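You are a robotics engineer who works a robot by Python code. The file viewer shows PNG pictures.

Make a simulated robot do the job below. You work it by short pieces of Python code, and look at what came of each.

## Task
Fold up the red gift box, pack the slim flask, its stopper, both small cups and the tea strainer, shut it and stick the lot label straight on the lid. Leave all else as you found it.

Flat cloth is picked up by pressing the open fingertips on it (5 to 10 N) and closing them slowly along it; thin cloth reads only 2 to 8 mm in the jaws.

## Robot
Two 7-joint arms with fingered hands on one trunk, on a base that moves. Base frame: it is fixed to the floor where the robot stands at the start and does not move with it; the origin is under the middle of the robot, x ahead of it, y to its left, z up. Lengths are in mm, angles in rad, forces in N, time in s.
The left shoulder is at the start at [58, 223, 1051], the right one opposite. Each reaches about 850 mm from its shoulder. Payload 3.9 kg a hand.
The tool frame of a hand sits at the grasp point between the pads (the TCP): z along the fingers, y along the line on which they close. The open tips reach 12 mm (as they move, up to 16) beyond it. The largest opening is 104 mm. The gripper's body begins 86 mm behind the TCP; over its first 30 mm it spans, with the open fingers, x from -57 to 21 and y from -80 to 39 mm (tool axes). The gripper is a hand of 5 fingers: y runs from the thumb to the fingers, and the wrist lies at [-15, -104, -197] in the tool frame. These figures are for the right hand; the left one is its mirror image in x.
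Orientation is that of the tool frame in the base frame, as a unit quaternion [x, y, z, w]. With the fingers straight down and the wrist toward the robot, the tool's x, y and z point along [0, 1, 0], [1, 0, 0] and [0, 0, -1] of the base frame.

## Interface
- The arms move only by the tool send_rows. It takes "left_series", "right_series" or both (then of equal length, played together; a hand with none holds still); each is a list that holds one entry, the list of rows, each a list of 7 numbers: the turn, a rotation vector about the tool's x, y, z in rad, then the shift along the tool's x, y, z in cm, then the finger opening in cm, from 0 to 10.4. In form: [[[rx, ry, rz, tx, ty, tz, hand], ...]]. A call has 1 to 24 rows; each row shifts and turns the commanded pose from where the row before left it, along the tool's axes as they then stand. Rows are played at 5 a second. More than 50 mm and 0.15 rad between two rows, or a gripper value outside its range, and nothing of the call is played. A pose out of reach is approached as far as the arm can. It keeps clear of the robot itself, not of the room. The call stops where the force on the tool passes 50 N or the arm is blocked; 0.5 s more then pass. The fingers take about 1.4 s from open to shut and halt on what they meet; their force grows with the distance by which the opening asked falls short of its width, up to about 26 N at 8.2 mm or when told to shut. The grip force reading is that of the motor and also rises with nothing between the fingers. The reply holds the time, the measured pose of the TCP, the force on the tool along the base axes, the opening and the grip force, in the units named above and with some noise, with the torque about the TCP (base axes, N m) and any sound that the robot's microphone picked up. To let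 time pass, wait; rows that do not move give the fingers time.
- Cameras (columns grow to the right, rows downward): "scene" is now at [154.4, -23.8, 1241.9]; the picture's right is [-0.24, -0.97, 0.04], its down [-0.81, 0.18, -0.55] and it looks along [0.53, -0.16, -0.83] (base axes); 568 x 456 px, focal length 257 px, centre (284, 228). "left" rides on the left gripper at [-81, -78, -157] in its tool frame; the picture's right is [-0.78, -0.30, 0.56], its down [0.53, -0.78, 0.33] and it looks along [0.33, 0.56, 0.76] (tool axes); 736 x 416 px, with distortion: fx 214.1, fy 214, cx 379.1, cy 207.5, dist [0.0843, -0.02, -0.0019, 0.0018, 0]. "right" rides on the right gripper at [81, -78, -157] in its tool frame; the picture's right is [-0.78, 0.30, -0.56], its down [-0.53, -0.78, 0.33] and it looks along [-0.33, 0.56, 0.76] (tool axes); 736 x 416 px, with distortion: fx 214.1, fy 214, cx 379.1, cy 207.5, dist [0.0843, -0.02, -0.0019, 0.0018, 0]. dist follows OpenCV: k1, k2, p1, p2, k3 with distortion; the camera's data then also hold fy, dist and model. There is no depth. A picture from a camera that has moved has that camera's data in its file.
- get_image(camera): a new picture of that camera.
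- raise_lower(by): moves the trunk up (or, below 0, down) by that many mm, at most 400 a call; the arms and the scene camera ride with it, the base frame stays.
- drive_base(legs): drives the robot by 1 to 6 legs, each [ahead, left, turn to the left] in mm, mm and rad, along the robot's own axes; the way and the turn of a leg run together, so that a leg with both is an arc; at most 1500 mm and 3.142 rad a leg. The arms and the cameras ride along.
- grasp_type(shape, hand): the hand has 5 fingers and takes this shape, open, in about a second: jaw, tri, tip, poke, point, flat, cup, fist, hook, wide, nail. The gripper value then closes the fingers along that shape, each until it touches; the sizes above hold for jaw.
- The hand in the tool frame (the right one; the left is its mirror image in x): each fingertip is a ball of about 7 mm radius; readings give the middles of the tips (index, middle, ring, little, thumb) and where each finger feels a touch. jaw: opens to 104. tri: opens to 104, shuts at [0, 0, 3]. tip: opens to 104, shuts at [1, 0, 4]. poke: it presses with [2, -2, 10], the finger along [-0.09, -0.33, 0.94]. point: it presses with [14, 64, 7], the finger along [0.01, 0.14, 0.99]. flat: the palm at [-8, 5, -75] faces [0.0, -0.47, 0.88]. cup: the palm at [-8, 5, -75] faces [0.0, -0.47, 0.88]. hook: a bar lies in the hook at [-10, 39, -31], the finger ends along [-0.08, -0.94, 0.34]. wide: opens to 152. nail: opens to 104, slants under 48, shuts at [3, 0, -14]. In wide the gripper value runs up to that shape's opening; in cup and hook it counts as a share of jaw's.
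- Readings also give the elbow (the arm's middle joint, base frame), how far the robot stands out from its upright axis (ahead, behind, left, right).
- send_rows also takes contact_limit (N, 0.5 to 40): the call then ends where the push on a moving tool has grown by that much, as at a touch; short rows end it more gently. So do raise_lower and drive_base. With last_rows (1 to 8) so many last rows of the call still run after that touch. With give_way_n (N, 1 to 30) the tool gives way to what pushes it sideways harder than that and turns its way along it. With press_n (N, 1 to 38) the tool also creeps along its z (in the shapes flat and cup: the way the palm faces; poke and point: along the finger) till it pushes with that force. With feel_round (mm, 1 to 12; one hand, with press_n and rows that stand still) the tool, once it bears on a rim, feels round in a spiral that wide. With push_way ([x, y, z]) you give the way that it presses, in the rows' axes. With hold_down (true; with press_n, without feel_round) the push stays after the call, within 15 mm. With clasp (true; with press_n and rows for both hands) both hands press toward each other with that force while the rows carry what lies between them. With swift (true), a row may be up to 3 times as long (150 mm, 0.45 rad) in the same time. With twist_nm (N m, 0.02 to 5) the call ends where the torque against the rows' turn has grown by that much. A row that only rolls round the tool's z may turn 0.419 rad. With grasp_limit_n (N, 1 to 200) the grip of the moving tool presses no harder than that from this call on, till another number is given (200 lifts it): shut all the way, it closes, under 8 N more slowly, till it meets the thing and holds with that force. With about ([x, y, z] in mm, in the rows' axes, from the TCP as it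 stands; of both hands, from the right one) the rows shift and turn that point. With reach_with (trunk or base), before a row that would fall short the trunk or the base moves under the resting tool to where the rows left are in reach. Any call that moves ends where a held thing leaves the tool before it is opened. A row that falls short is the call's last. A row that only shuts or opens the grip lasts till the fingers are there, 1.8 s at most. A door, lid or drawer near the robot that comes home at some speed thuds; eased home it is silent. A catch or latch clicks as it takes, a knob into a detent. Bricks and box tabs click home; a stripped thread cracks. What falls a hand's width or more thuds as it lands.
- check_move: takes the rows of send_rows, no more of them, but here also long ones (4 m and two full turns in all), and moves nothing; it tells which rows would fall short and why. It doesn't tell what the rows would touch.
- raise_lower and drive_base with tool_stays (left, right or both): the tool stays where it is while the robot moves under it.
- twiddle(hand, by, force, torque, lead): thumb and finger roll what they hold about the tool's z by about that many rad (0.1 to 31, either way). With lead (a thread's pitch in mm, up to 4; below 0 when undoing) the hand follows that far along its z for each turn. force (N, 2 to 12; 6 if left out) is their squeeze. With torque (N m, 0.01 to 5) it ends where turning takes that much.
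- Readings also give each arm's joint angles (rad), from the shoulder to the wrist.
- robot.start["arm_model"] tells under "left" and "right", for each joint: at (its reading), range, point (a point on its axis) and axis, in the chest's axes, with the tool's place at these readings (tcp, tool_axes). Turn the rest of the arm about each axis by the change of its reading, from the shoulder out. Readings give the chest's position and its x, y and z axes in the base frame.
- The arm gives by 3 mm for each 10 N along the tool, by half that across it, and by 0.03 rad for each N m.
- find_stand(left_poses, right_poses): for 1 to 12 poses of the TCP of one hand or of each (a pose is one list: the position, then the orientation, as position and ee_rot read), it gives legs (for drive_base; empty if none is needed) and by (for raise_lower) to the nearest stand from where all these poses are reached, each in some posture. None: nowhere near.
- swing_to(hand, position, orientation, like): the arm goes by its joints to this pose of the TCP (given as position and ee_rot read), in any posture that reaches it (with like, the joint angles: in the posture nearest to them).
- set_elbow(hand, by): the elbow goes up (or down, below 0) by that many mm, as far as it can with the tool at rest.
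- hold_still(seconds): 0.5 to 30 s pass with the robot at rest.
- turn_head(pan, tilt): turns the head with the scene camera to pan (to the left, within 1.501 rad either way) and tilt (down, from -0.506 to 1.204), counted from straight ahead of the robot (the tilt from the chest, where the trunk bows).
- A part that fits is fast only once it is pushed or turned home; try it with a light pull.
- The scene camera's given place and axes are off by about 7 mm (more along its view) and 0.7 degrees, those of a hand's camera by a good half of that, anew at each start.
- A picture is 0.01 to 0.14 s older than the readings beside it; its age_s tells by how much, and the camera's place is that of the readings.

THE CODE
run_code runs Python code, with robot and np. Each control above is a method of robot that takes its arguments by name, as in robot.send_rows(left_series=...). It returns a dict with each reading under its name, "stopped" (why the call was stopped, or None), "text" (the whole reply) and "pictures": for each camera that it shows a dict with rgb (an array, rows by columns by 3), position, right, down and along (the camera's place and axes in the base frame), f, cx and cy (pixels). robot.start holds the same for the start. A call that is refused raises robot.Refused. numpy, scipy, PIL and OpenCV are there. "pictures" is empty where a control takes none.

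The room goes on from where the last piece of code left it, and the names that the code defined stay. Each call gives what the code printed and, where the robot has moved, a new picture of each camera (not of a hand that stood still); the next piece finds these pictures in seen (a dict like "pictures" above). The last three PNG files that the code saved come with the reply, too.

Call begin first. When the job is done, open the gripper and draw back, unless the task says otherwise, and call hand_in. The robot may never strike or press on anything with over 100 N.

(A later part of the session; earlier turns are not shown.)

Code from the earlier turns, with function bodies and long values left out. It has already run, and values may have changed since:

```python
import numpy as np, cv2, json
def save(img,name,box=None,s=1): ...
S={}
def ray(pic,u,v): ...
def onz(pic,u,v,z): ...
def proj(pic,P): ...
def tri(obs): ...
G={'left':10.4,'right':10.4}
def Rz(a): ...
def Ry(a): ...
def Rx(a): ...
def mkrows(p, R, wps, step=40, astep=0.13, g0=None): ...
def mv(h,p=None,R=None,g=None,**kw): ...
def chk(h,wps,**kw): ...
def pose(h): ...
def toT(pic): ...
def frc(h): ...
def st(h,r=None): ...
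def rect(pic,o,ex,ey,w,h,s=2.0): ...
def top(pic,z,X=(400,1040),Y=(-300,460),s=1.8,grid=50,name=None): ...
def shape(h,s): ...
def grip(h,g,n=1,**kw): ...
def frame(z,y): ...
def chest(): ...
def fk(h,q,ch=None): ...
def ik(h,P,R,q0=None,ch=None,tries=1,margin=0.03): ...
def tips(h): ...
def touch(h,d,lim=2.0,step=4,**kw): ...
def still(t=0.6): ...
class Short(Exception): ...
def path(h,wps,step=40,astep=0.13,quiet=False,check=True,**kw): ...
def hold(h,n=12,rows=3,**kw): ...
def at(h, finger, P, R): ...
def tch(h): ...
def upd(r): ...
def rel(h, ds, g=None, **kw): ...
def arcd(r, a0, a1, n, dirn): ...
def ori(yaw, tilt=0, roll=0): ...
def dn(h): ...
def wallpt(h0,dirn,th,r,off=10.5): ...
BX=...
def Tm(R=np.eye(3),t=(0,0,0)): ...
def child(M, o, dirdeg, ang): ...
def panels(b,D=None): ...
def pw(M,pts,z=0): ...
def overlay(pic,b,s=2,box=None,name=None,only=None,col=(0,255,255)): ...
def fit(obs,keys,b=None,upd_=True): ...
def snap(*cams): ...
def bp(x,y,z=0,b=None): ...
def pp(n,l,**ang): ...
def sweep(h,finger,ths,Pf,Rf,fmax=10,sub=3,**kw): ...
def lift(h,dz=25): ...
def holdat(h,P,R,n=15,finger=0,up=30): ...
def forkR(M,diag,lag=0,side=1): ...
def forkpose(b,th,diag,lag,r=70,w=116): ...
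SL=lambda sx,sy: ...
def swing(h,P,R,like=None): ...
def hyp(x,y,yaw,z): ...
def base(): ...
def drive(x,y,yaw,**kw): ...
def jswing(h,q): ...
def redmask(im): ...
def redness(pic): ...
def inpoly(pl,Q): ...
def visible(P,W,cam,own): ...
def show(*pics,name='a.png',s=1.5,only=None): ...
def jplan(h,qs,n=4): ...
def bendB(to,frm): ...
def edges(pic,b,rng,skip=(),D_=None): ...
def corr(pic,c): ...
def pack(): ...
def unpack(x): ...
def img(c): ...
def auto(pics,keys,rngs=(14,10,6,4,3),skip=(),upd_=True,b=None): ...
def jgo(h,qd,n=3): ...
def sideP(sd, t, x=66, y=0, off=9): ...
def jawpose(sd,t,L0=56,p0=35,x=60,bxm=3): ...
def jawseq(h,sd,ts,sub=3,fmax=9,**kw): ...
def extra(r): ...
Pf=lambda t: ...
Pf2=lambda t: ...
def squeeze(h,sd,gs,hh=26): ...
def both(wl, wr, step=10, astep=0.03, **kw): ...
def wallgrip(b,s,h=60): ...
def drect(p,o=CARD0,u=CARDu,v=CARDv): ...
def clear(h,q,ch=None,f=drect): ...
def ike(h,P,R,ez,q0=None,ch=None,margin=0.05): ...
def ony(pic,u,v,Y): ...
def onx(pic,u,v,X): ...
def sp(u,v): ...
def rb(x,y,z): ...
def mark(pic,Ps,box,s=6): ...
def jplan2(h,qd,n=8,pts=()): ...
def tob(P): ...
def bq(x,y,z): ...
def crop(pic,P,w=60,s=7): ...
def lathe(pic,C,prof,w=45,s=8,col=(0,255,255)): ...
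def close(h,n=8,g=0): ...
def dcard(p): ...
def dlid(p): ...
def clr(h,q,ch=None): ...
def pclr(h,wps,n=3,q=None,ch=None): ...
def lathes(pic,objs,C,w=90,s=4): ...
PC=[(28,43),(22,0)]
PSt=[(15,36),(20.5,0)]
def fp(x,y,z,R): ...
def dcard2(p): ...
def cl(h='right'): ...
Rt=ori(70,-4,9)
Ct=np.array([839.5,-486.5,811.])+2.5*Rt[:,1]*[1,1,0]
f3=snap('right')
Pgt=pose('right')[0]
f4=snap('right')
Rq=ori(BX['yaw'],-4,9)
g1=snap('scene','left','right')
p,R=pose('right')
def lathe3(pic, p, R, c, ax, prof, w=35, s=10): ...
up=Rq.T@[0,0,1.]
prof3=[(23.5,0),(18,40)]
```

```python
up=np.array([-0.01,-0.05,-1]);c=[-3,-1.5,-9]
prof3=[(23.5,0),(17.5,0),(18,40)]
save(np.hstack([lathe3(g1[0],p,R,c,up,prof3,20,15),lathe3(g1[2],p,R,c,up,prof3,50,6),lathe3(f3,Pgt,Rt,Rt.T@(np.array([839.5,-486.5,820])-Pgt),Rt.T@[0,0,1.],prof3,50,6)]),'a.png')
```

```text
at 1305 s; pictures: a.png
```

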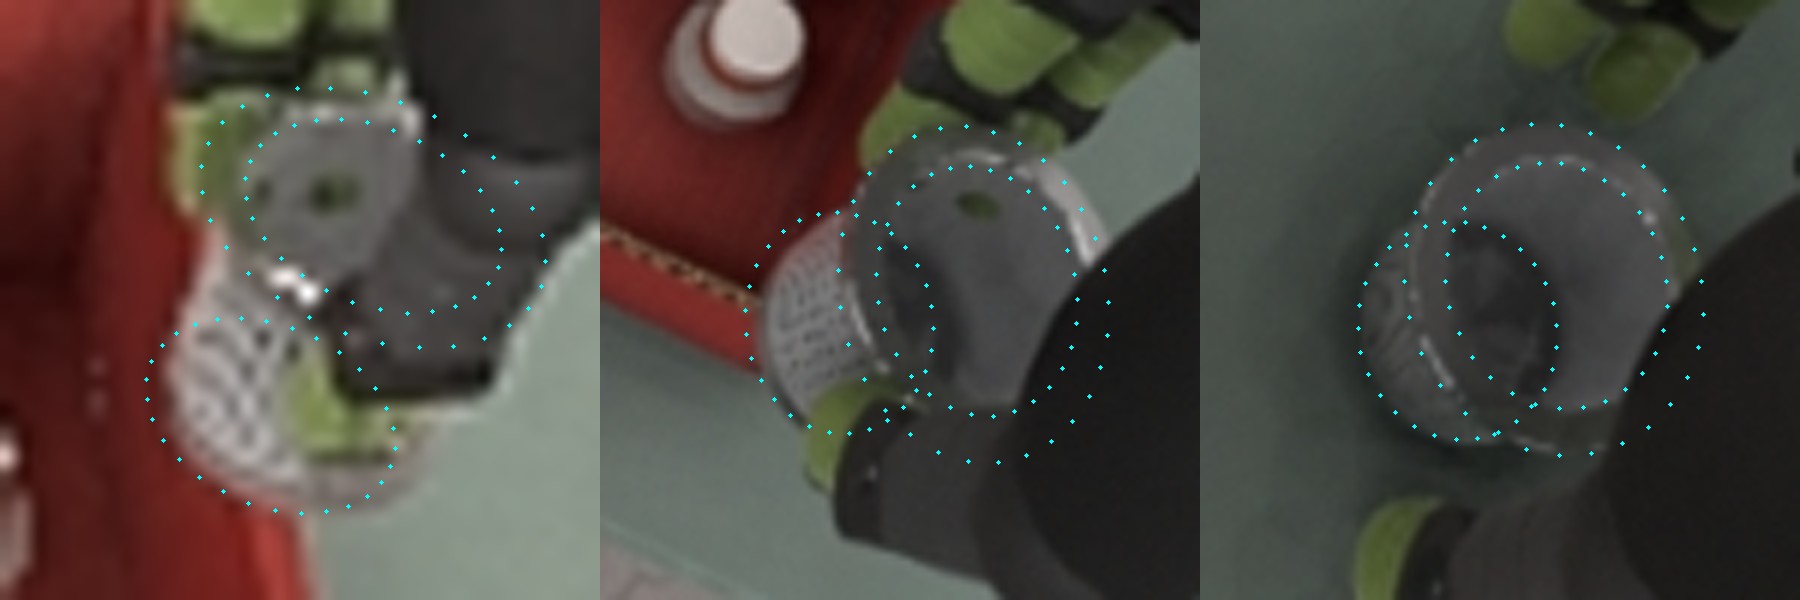

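```python
path('left',[(rb(400,330,1000),ori(-10,15))],step=30,quiet=True)
Rq=ori(BX['yaw'],-3,3)
path('right',[(bq(-28,-33,130),Rq)],step=25,quiet=True)
pics=snap('scene','right');auto(pics,['x','y','yaw'])
path('right',[(bq(-27,-33,75),Rq)],step=10,contact_limit=2.5,quiet=True)
path('right',[(bq(-26,-33,28),Rq)],step=4,contact_limit=2)
print(tob(pose('right')[0]),tch('right'))
```

```text
> right_touch: [[4.6, 15.2, 1.2], [-7.7, 17.0, 4.6], -, -, [-1.3, -20.8, -1.5]]
   > right_touch: [[5.0, 15.1, 1.2], [-8.2, 16.2, 4.1], -, -, [-1.1, -20.9, 0.2]]
x=546.5(0.2) y=164.8(0.2) yaw=2.0(0.1) n 342 med 0.5
   > right_touch: [[6.5, 14.1, 1.7], [-8.3, 16.6, 2.6], -, -, [-1.0, -21.2, 0.2]]
   > right_touch: [[4.5, 14.5, 1.7], [-8.0, 16.9, 2.9], -, -, [-1.9, -20.7, 0.1]]
right p [523.9 131.2 811.5] z [-0.06  0.05 -1.  ] y [ 1.    0.04 -0.06] F [-1.   0.2  0.5] gap 31.9 gf 6.7 stop stopped in row 12 (right hand): the force on the tool changed by as much as was asked; the commanded pose now lies on the row's line, as far along as the tool got t 1315.2
[-23.757 -32.766  30.   ] [[4.5, 14.5, 1.7], [-8.0, 16.9, 2.9], None, None, [-1.9, -20.7, 0.1]]
at 1315 s; pictures: scene, right, left
```

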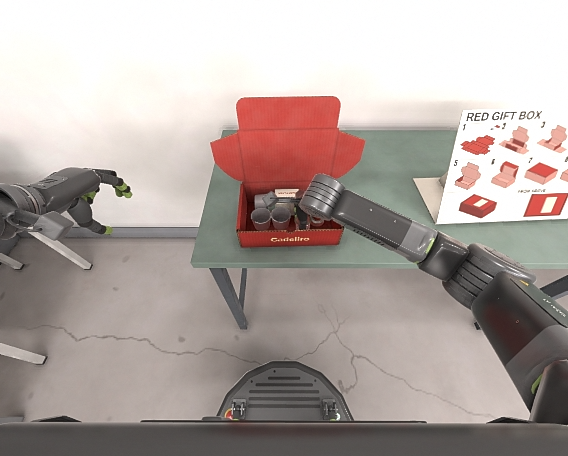

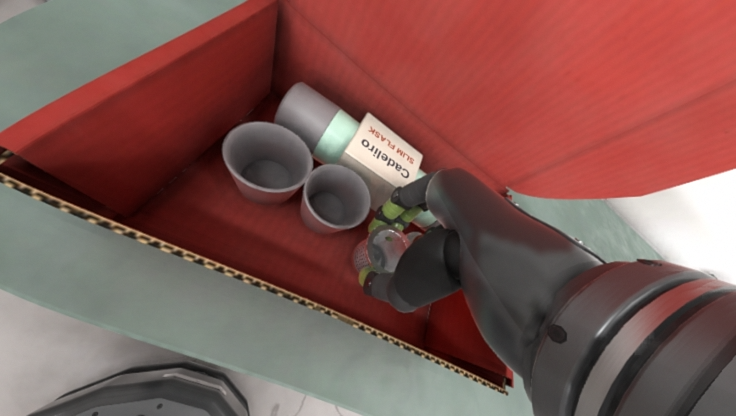

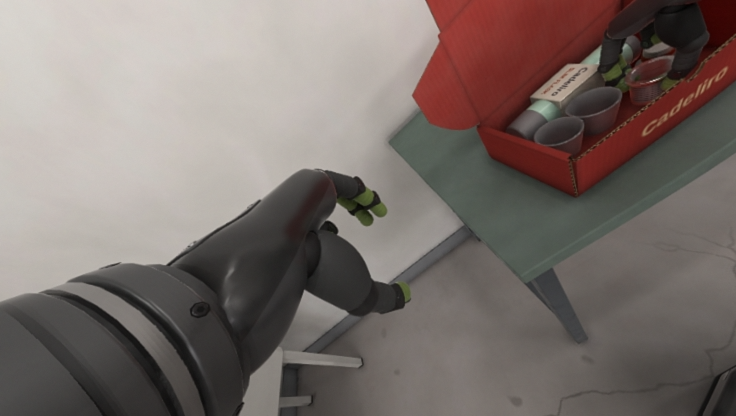

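```python
grip('right',4.4,n=3);st('right');print(tch('right'))
h1=snap('right')
p,_=pose('right')
path('right',[(p+[-2,0,2],Rq,5.6)],quiet=True);still(0.8);st('right');print(tch('right'))
h2=snap('right','left')
p,R=pose('right')
C=bq(-26,-35,0)
save(np.hstack([lathe(h1,C,[(23.5,823),(18,783)],60,5),lathe(h2[0],C,[(23.5,823),(18,783)],60,5),lathe(h2[1],C,[(23.5,823),(18,783)],60,5)]),'a.png')
```

```text
right p [523.3 131.1 811.7] z [-0.06  0.05 -1.  ] y [ 1.    0.04 -0.06] F [-1.   0.1  0.6] gap 44.0 gf 0.0 stop None t 1316.9
None
   > right_touch: [[9.9, 52.5, -26.9], [-8.6, 56.2, -9.3], -, -, -]
right p [520.6 130.6 814. ] z [-0.05  0.05 -1.  ] y [ 1.    0.04 -0.05] F [-1.9 -0.1  0.1] gap 56.3 gf 0.1 stop None t 1318.4
[[10.2, 51.2, -26.1], [-7.6, 55.8, -8.8], None, None, None]
at 1318 s; pictures: scene, right, a.png
```

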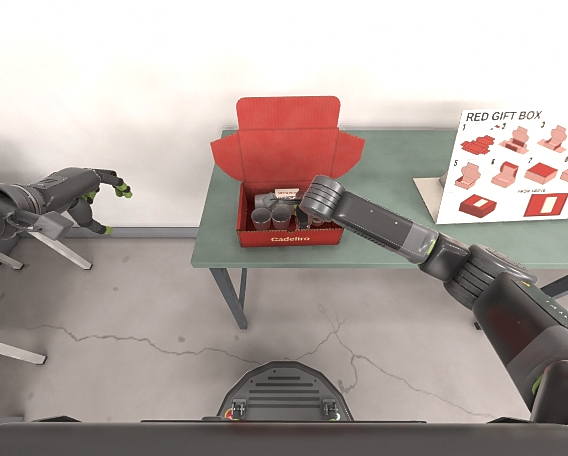

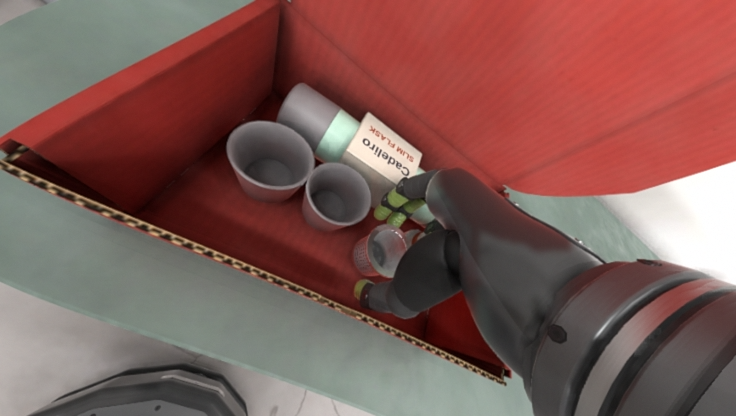

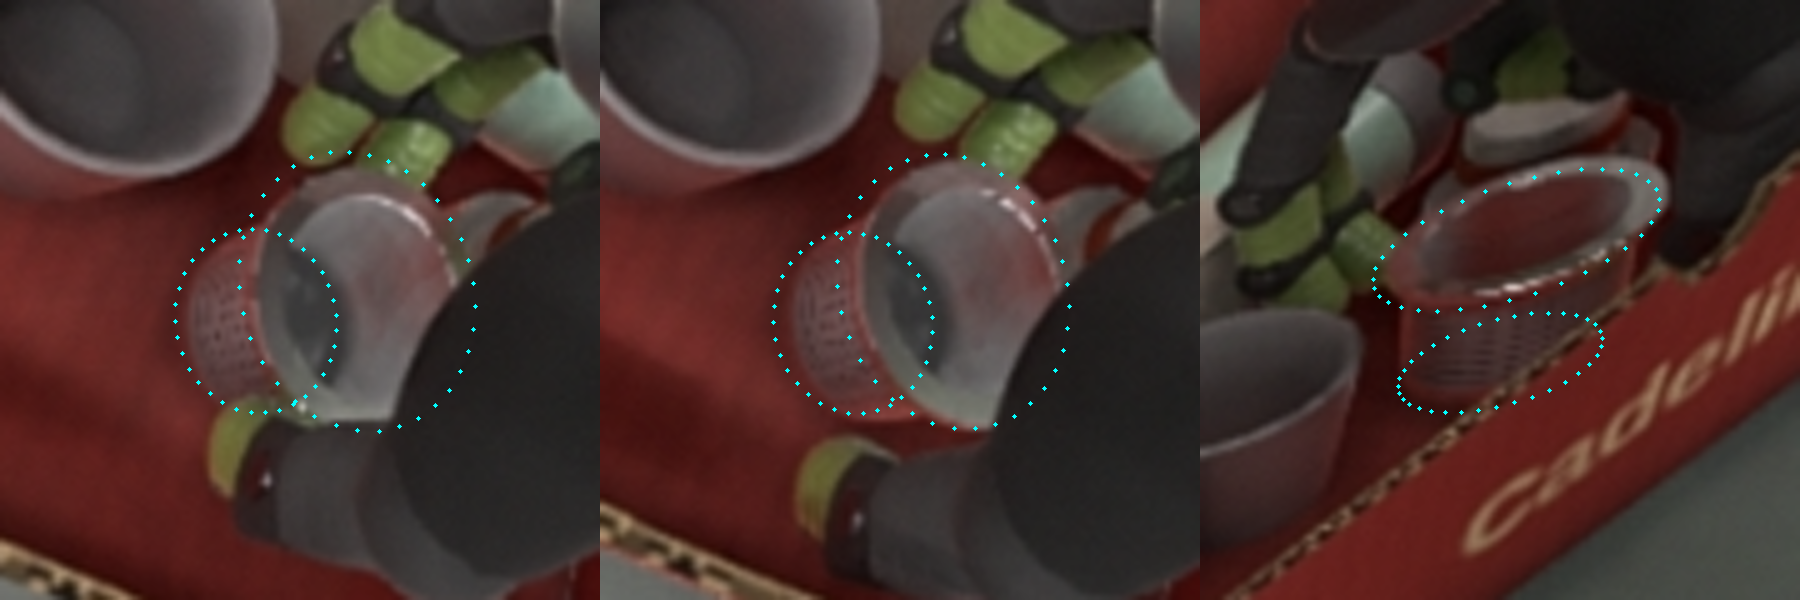

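```python
p,_=pose('right')
path('right',[(p+[0,0,24],Rq)],step=4,quiet=True)
path('right',[(p+[0,0,80],Rq),(bq(-20,-60,160),ori(BX['yaw'],8,0))],step=15,quiet=True)
pics=snap('scene','right','left');auto(pics,['x','y','yaw','B','lid'])
PT=[(23.5,40),(18,0)]
OB=[((-5,77),PC),((3,-82),PSt),((-4,21),PC),((-28,-38),PT)]
save(np.hstack([lathes(pics[0],OB,bq(0,0,20),50,8),lathes(pics[1],OB,bq(0,0,20),100,4)]),'a.png')
```

```text
x=546.0(0.1) y=165.5(0.1) yaw=2.3(0.1) B=85.0(0.1) lid=0.6(0.2) n 540 med 0.7
at 1322 s; pictures: scene, right, a.png
```

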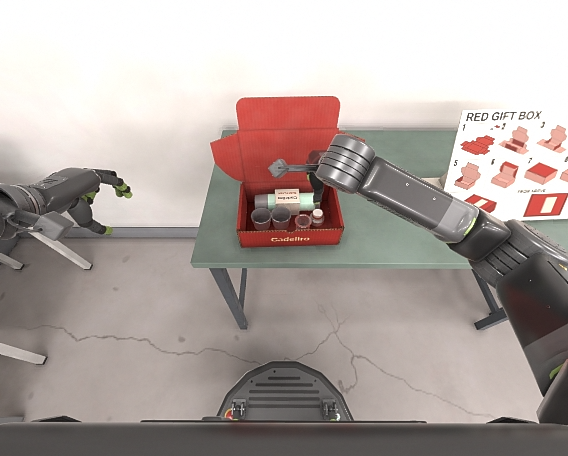

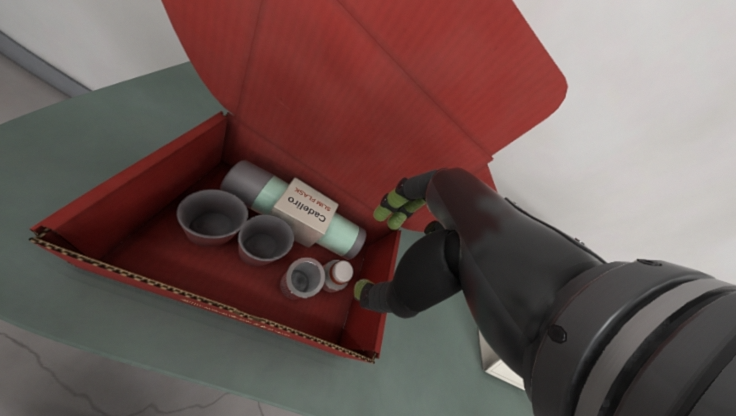

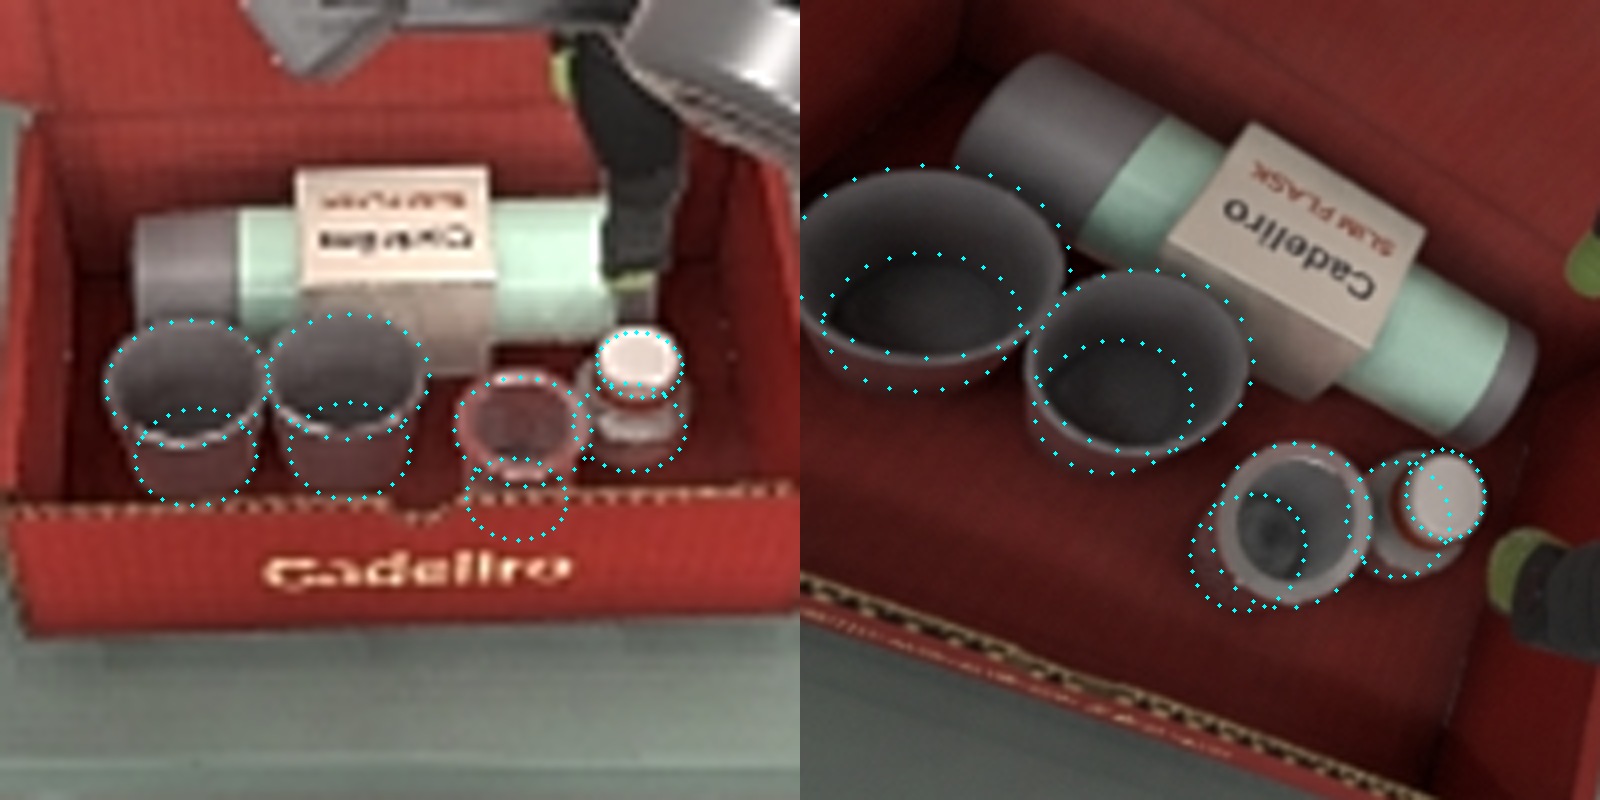

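```python
path('right',[(bq(-70,-190,200),ori(30,15,5))],step=30,quiet=True)
shape('right','point');print(np.round(S['right_fingertips'],0).tolist(),G)
def dustP(n,th,rad=62,yy=78,sh=18,lid=None):
    s=1 if n=='DL' else -1
    ang={n:th}
    if lid is not None: ang['lid']=lid
    P=pp(n,(rad,-s*yy,-9),**ang)
    k=np.clip((th+15)/40,0,1)
    return P+Rz(BX['yaw'])@np.array([-sh*k*np.cos(np.radians(th)),0,0])
def dustR(n,th):
    s=1 if n=='DL' else -1
    return ori(BX['yaw']-s*(65-0.6*max(th,0)),15,-s*8)
q=np.array(S['right_joint angles'])
for th in(-15,25,60,90,130):
    R=dustR('DR',th);P=at('right',0,dustP('DR',th),R);e,q=ik('right',P,R,q);print(th,tob(dustP('DR',th)).round(0),'%.2f'%e,q.round(2),clr('right',q))
```

```text
[[14.0, 66.0, -2.0], [-9.0, -8.0, -52.0], [-24.0, -10.0, -58.0], [-38.0, -10.0, -62.0], [18.0, 32.0, -28.0]] {'left': 6.2, 'right': 10.4}
-15 [ 120. -180.  156.] 0.08 [ 1.4   0.34 -1.02  0.13  1.99 -1.42 -1.47] card w94 f94 h92 c178 k118 | box w219 f219 h99 c176 k17 el [337.0, -138.0, 1127.0]
25 [  61. -182.  159.] 0.00 [ 1.1   0.88 -1.05  1.26  1.94 -0.94 -0.78] card w181 f181 h157 c252 k154 | box w247 f247 h124 c224 k24 el [227.0, -286.0, 1083.0]
60 [  37. -161.  161.] 0.00 [ 0.9   1.01 -0.95  1.78  1.24 -0.72  0.16] card w277 f277 h226 c338 k184 | box w269 f269 h148 c222 k50 el [178.0, -314.0, 1070.0]
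90 [  33. -131.  162.] 0.00 [ 0.76  0.86 -0.83  2.01  0.6  -1.03  0.82] card w352 f352 h286 c406 k227 | box w252 f252 h159 c213 k63 el [188.0, -282.0, 1022.0]
130 [ 53. -89. 162.] 0.00 [ 0.81  0.47 -0.93  1.95  0.13 -1.54  1.22] card w441 f365 h359 c483 k289 | box w235 f228 h151 c203 k55 el [246.0, -180.0, 977.0]
at 1326 s; pictures: scene, right
```

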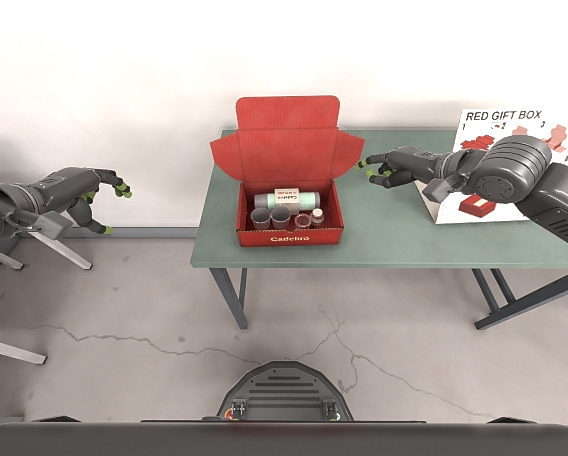

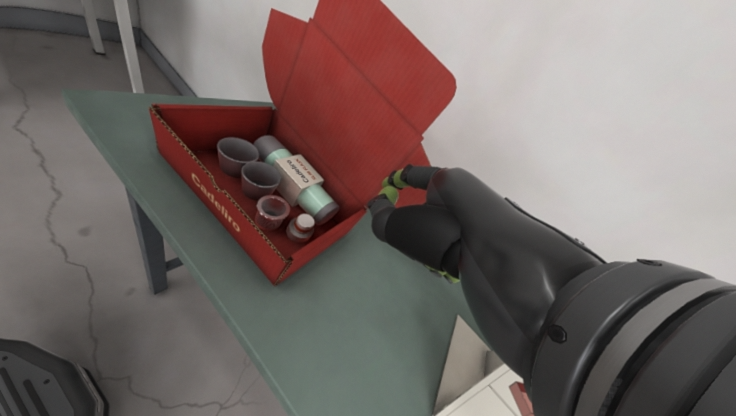

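```python
drive(62,170,0,tool_stays='right')
shape('left','jaw');grip('left',4.0,n=2)
pics=snap('scene','right');auto(pics,['x','y','yaw','B','lid','DL','DR','T'])
RhL=ori(BX['yaw']-90,0,8)
print(RhL[:,2].round(2))
PhL=bp(-38,129,62)
W=[(PhL+[-20,30,110],RhL),(PhL+[0,0,45],RhL)];pclr('left',W,2)
path('left',W,step=30,quiet=True);path('left',[(PhL,RhL)],step=8,contact_limit=2.5)
close('left',15);print(S['left_joint angles'])
```

```text
base [ 59.2 171.6  -0.6] None
x=546.7(0.1) y=164.2(0.2) yaw=2.4(0.1) B=83.8(0.1) lid=2.5(0.1) DL=0.7(0.3) DR=2.5(1.3) T=-0.8(0.9) n 509 med 0.5
[ 0.14  0.01 -0.99]
[472. 413. 977.] 0.00 card w839 f839 h738 c769 k636 | box w340 f340 h218 c307 k123 el [165.0, 662.0, 1004.0]
[483. 322. 954.] 0.00 card w731 f731 h630 c722 k536 | box w240 f240 h165 c269 k95 el [267.0, 587.0, 989.0]
[493. 307. 921.] 0.00 card w708 f708 h609 c698 k515 | box w211 f211 h147 c232 k60 el [265.0, 576.0, 977.0]
[503. 292. 888.] 0.00 card w686 f686 h587 c674 k495 | box w182 f182 h129 c194 k27 el [264.0, 563.0, 965.0]
left p [503.4 292.2 843. ] z [ 0.14  0.   -0.99] y [ 0.04 -1.    0.  ] F [1.2 0.3 0. ] gap 39.8 gf 0.0 stop None t 1337.7
left p [503.2 291.9 842.9] z [ 0.14  0.01 -0.99] y [ 0.04 -1.   -0.01] F [-0.7 -1.7 -0.6] gap 3.0 gf 14.6 stop None t 1340.4
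[[-5.0, 3.3, 4.2], [9.8, 2.7, 4.0], [27.8, 3.2, 1.0], [43.9, 2.0, -11.6], [0.1, -6.9, 2.6]]
[0.702, 0.653, -0.75, 1.768, 1.293, -1.281, -0.85]
at 1340 s; pictures: scene, right, left
```

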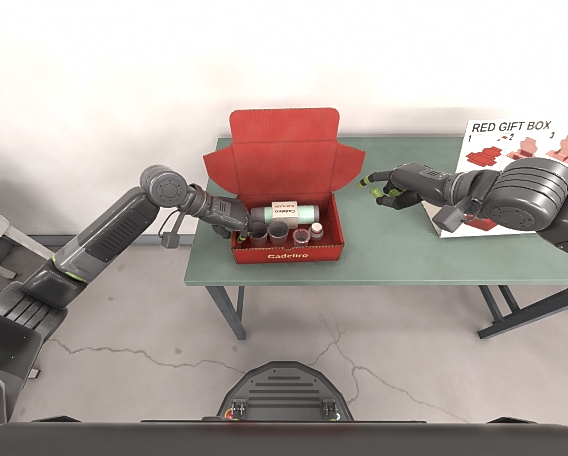

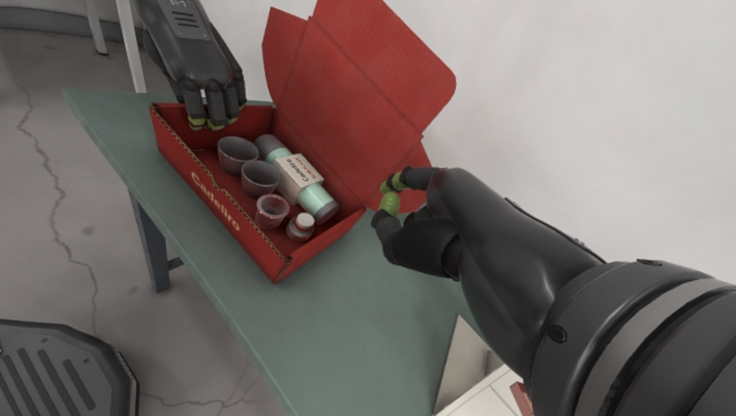

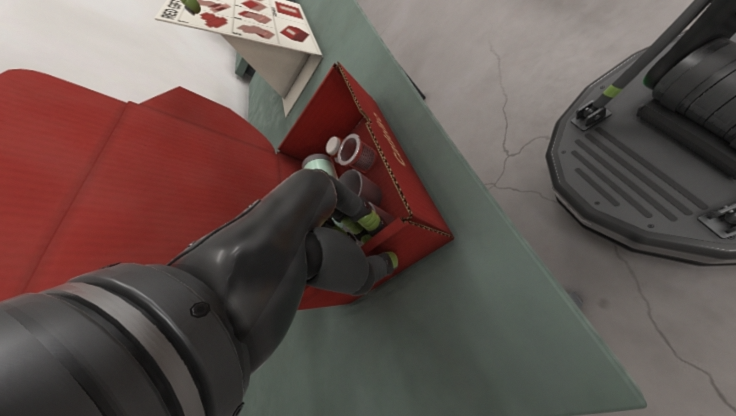

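```python
hold('left',10,push_way=dn('left'))
def dustR(n,th):
    s=1 if n=='DL' else -1
    return ori(BX['yaw']-s*(58-0.56*max(th,0)),12,-s*8)
R=dustR('DR',0)
W=[(at('right',0,bp(40,-215,165),R),R),(at('right',0,bp(113,-212,162),R),R),(at('right',0,dustP('DR',-9),R),R)]
pclr('right',W,2)
path('right',W[:2],step=20,quiet=True);path('right',W[2:],step=8,contact_limit=2.5);print(tob(tips('right')[0]),clr('right',np.array(S['right_joint angles'])))
```

```text
left p [503.4 292.1 841.6] z [ 0.15  0.01 -0.99] y [ 0.04 -1.   -0.  ] F [-0.8  0.8 10.5] gap 3.0 gf 14.9 stop None t 1341.1
[528. -67. 957.] 0.00 card w268 f268 h217 c328 k179 | box w295 f295 h172 c278 k71 el [186.0, -343.0, 1088.0]
[ 575. -107.  930.] 0.00 card w171 f171 h138 c236 k128 | box w274 f274 h152 c250 k52 el [242.0, -304.0, 1060.0]
[ 612. -104.  929.] 0.00 card w139 f139 h116 c208 k108 | box w258 f258 h135 c222 k31 el [275.0, -279.0, 1061.0]
[ 648. -101.  927.] 0.00 card w108 f108 h92 c181 k96 | box w246 f246 h128 c197 k30 el [309.0, -250.0, 1069.0]
[647. -86. 924.] 0.00 card w110 f110 h102 c189 k110 | box w232 f232 h112 c186 k19 el [308.0, -248.0, 1065.0]
[645. -71. 922.] 0.00 card w115 f115 h110 c197 k124 | box w218 f218 h97 c176 k16 el [308.0, -246.0, 1061.0]
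   > left_touch: [[-6.6, 2.4, 3.7], [11.0, 1.7, 2.9], [27.7, 2.4, -0.4], [43.1, 1.4, -11.9], [0.4, -7.0, 3.5]]
   > left_touch: [[-5.7, 2.9, 4.7], [10.5, 2.9, 3.9], [27.9, 3.0, 0.3], [42.1, 2.5, -12.4], [0.2, -7.4, 3.3]]
right p [646.4 -69.6 921.9] z [-0.01  0.25 -0.97] y [0.51 0.83 0.21] F [-0.6  0.1 -0.5] gap 96.1 gf 0.1 stop None t 1346.2
[ 112.742 -180.262  156.653] card w118 f118 h113 c201 k127 | box w217 f217 h95 c176 k15 el [307.0, -254.0, 1072.0]
at 1346 s; pictures: scene, right
```

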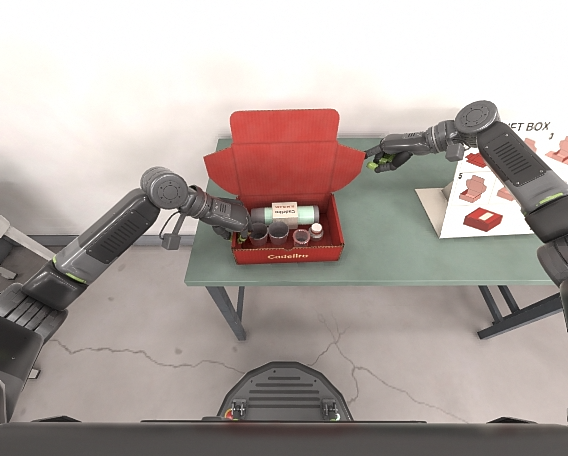

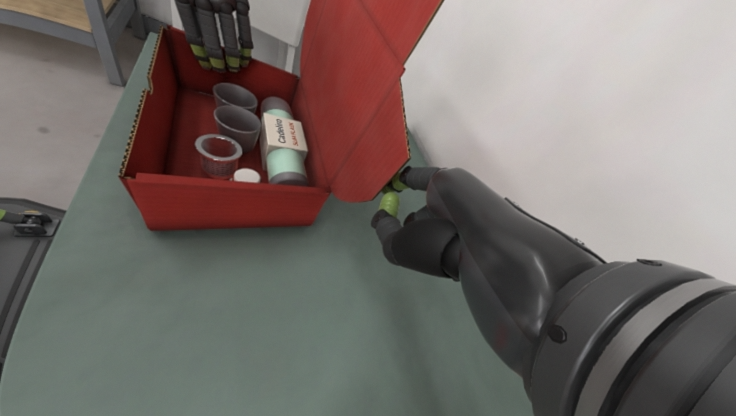

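```python
Pf=lambda t:dustP('DR',t,rad=60);Rf_=lambda t:dustR('DR',t)
sweep('right',0,[-9,5,20,35,50],Pf,Rf_,fmax=8)
pics=snap('scene','right','left')
bb=auto(pics,['lid','DR'],rngs=(20,14,10,6,4,3),upd_=False,b=dict(BX,lid=15,DR=42))
BX0=dict(BX);BX.update(bb);show(*pics[:2]);BX.update(BX0)
```

```text
5 [643. -15. 937.] err 3 F [1.1 0.5 0.1] [(0, [20.3, 54.0, -25.8])] oth [-2.2  1.4 11.3] 
20 [624. -14. 941.] err 2 F [ 2.  -0.5 -0.9] [(0, [20.5, 54.1, -22.5])] oth [-1.4  0.9 10.7] 
35 [607. -10. 940.] err 1 F [ 1.  -1.5  1.5] [(0, [19.0, 51.4, -30.0])] oth [-0.8  0.8 11.1] 
50 [600.  -5. 941.] err 4 F [ 2.  -1.9 -0.8] [(0, [18.5, 59.9, -0.5])] oth [-1.4  0.8 10. ] 
lid=15.1(0.1) DR=40.8(0.7) n 573 med 1.0
at 1352 s; pictures: scene, right, a.png
```

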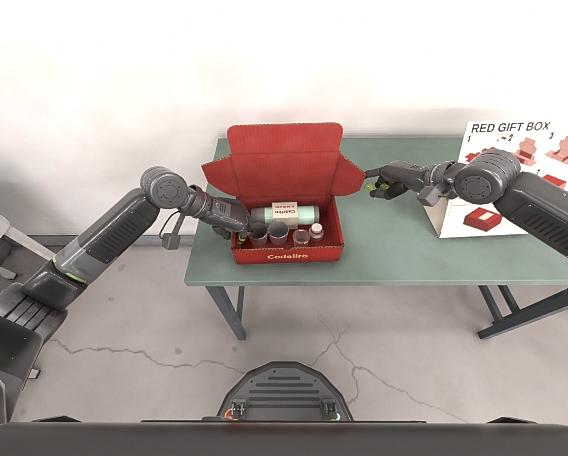

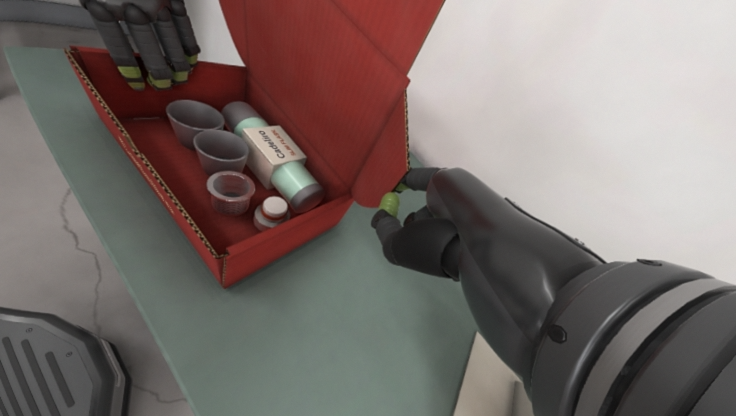

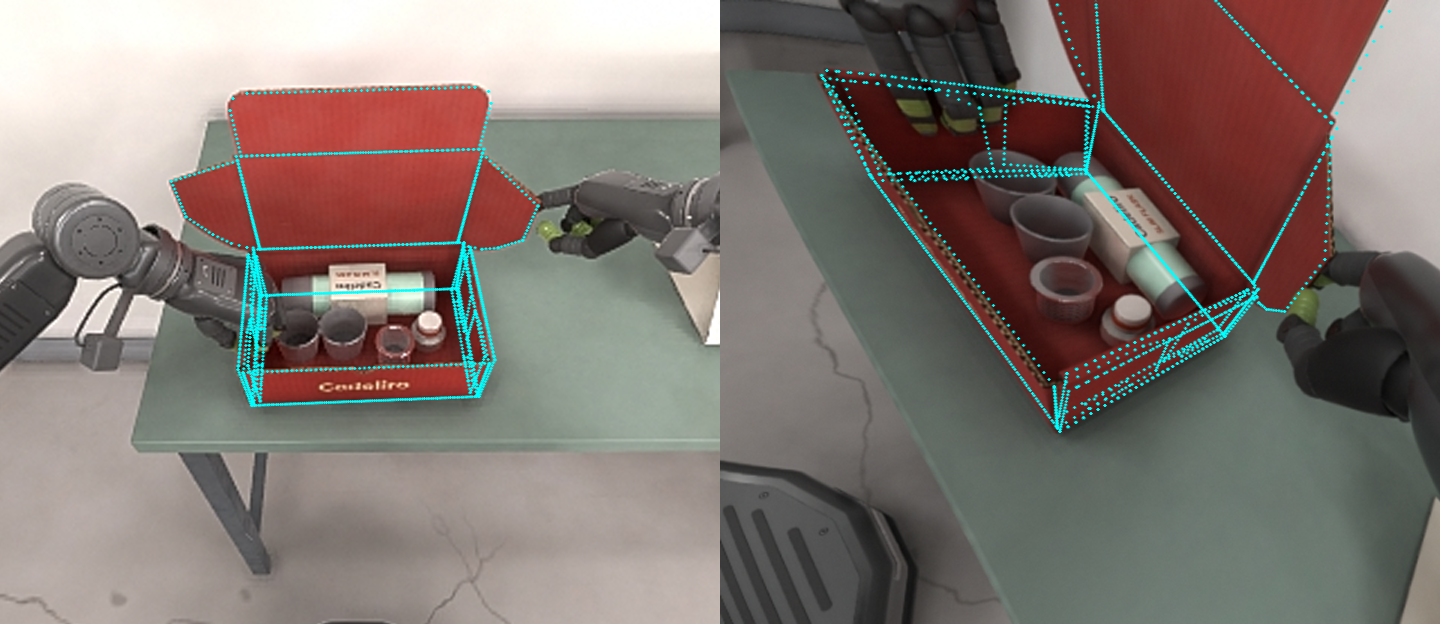

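```python
sweep('right',0,[50,65,80,95,110],Pf,Rf_,fmax=8)
pics=snap('scene','right','left')
bb=auto(pics,['lid','DR'],rngs=(20,14,10,6,4,3),upd_=False,b=dict(BX,lid=5,DR=105))
def showb(bb,*pics):
    B0=dict(BX);BX.update(bb);show(*pics);BX.update(B0)
showb(bb,pics[0],pics[1])
```

```text
65 [588.  11. 943.] err 3 F [ 0.5 -1.7  0.2] [(0, [20.9, 61.5, 1.0])] oth [-1.4  0.5 10.7] 
80 [589.  28. 943.] err 4 F [-0.  -2.4 -0.2] [(0, [18.5, 63.7, 0.8])] oth [-1.2  1.   9.8] 
95 [586.  39. 943.] err 3 F [ 0.1 -2.3  0.9] [(0, [19.4, 63.9, 3.4])] oth [-0.2  1.1  9.1] 
110 [596.  54. 942.] err 3 F [ 0.1 -1.9 -0.2] [(0, [18.2, 68.6, 3.4])] oth [-0.9  1.  10.5] 
lid=3.8(0.2) DR=108.9(0.5) n 345 med 2.1
at 1357 s; pictures: scene, right, a.png
```

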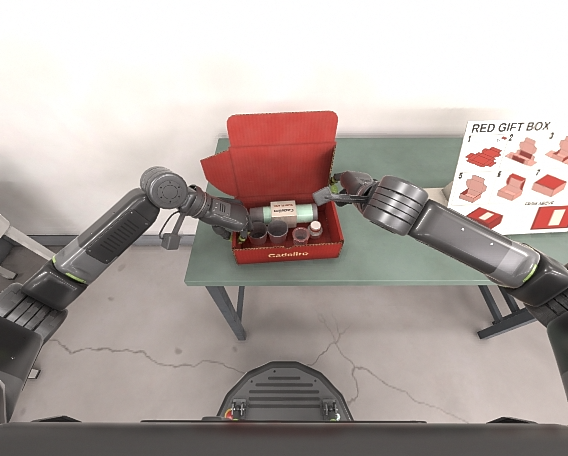

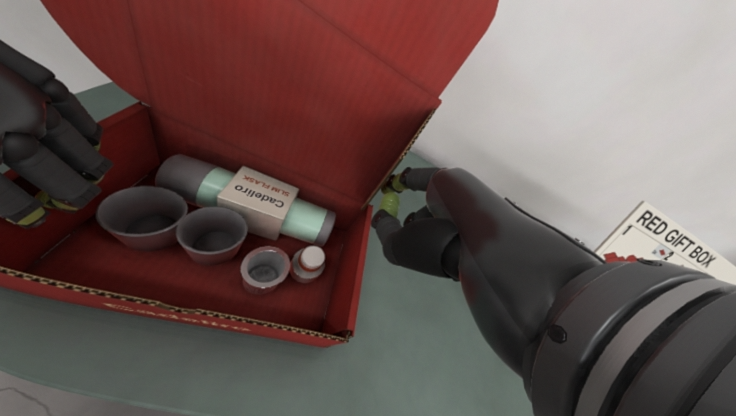

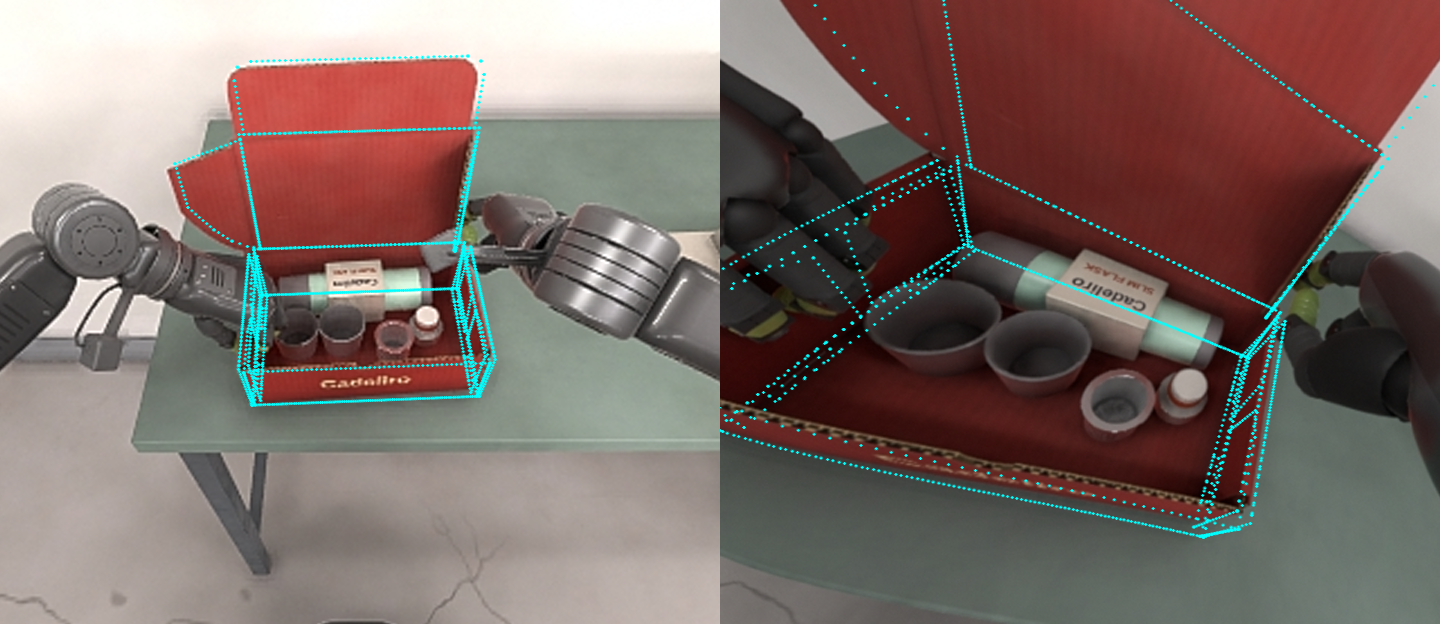

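```python
bb=auto(pics,['x','y','yaw','roll','lid','DR'],rngs=(14,10,6,4,3),upd_=False,b=dict(BX,lid=8,DR=105))
showb(bb,pics[0],pics[1])
```

```text
x=551.9(0.1) y=167.7(0.2) yaw=4.2(0.1) roll=-0.4(0.1) lid=7.3(0.1) DR=102.3(0.7) n 603 med 0.8
at 1357 s; pictures: a.png
```

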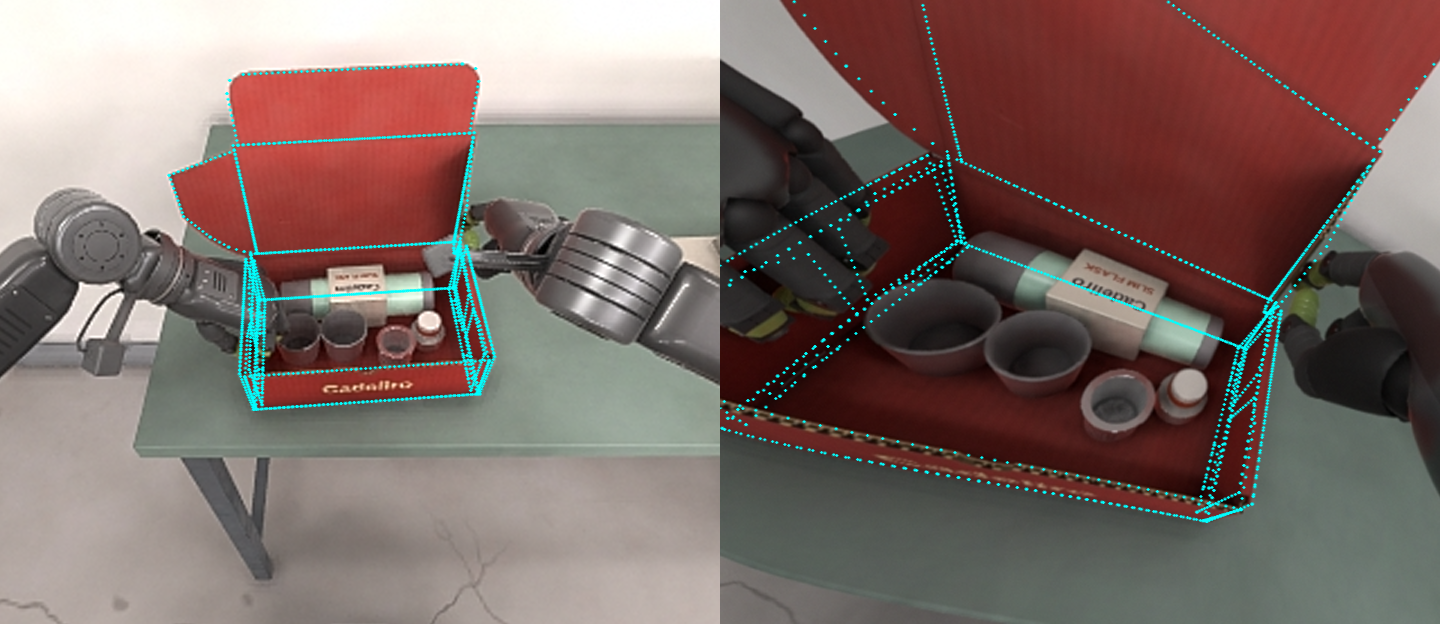

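```python
BX.update(x=bb['x'],y=bb['y'],yaw=bb['yaw'],lid=6)
def step_dust(h,n,t0,t1):
    global bb,pics
    sweep(h,0,[t0,t1],lambda t:dustP(n,t,rad=60,sh=10),lambda t:dustR(n,t),fmax=8)
    pics=snap('scene','right','left')
    bb=auto(pics,['x','y','yaw','lid',n],rngs=(14,10,6,4,3),upd_=False,b=dict(BX,**{n:t1-4}))
    BX.update(x=bb['x'],y=bb['y'],yaw=bb['yaw'])
step_dust('right','DR',106,118);step_dust('right','DR',116,128)
showb(bb,pics[0],pics[1])
```

```text
118 [595.  70. 939.] err 3 F [ 0.4 -2.9  1.2] [(0, [19.0, 66.5, 6.4])] oth [-0.7  0.3  9.1] 
x=551.6(0.2) y=168.4(0.2) yaw=4.3(0.1) lid=7.2(0.1) DR=122.2(0.4) n 612 med 0.9
128 [604.  80. 939.] err 2 F [-0.2 -1.5  0. ] [(0, [18.6, 67.7, 5.6])] oth [-0.1  1.9  8.6] 
x=555.6(0.2) y=169.7(0.2) yaw=5.8(0.1) lid=5.1(0.1) DR=127.2(0.3) n 586 med 0.8
at 1359 s; pictures: scene, right, a.png
```

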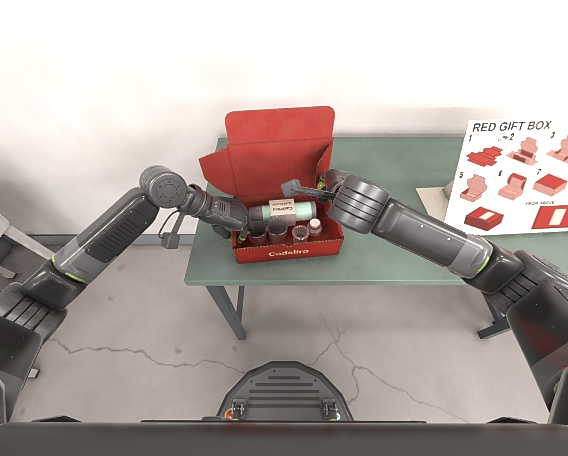

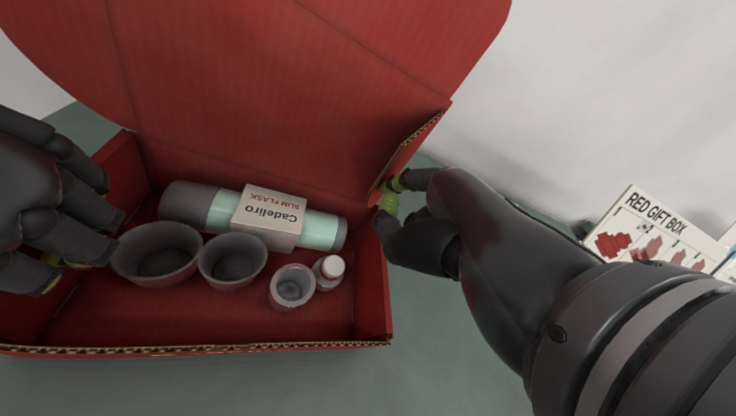

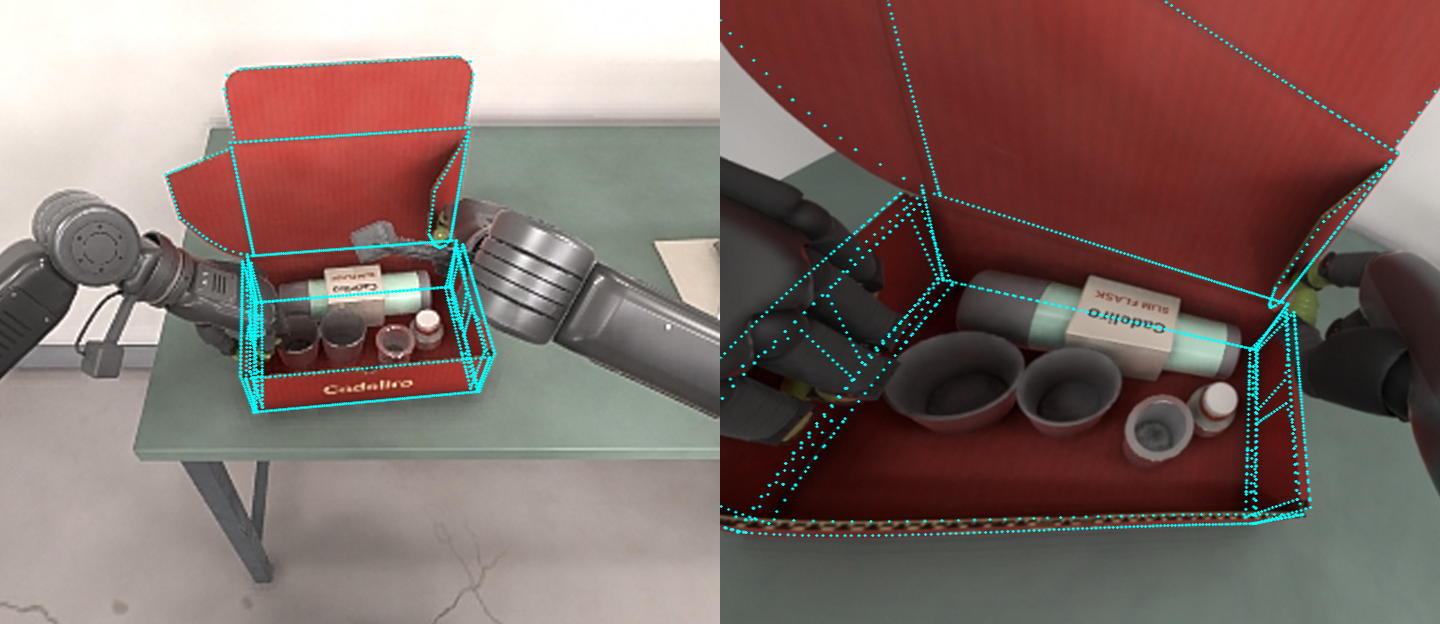

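```python
still(2.0)
sweep('right',0,[127,105,85,72],lambda t:dustP('DR',t,rad=60,sh=0),lambda t:dustR('DR',max(t,105)),fmax=8)
still(2.0)
pics=snap('scene','right','left')
bb=auto(pics,['x','y','yaw','lid','DR'],rngs=(14,10,6,4,3),upd_=False,b=dict(BX,DR=96));showb(bb,pics[0],pics[1])
```

```text
105 [599.  58. 940.] err 1 F [-0.5 -0.3  0.3] [(0, [18.9, 65.9, 3.4])] oth [-2.3  0.9 10. ] 
85 [601.  36. 938.] err 1 F [-0.5  0.8 -1.1] None oth [-2.1  1.4  8.4] 
72 [608.  25. 939.] err 1 F [-0.9  0.7  0. ] None oth [-2.   2.3  9.6] 
x=554.9(0.1) y=170.4(0.2) yaw=6.1(0.1) lid=5.5(0.1) DR=92.0(0.6) n 573 med 0.7
at 1368 s; pictures: scene, right, a.png
```

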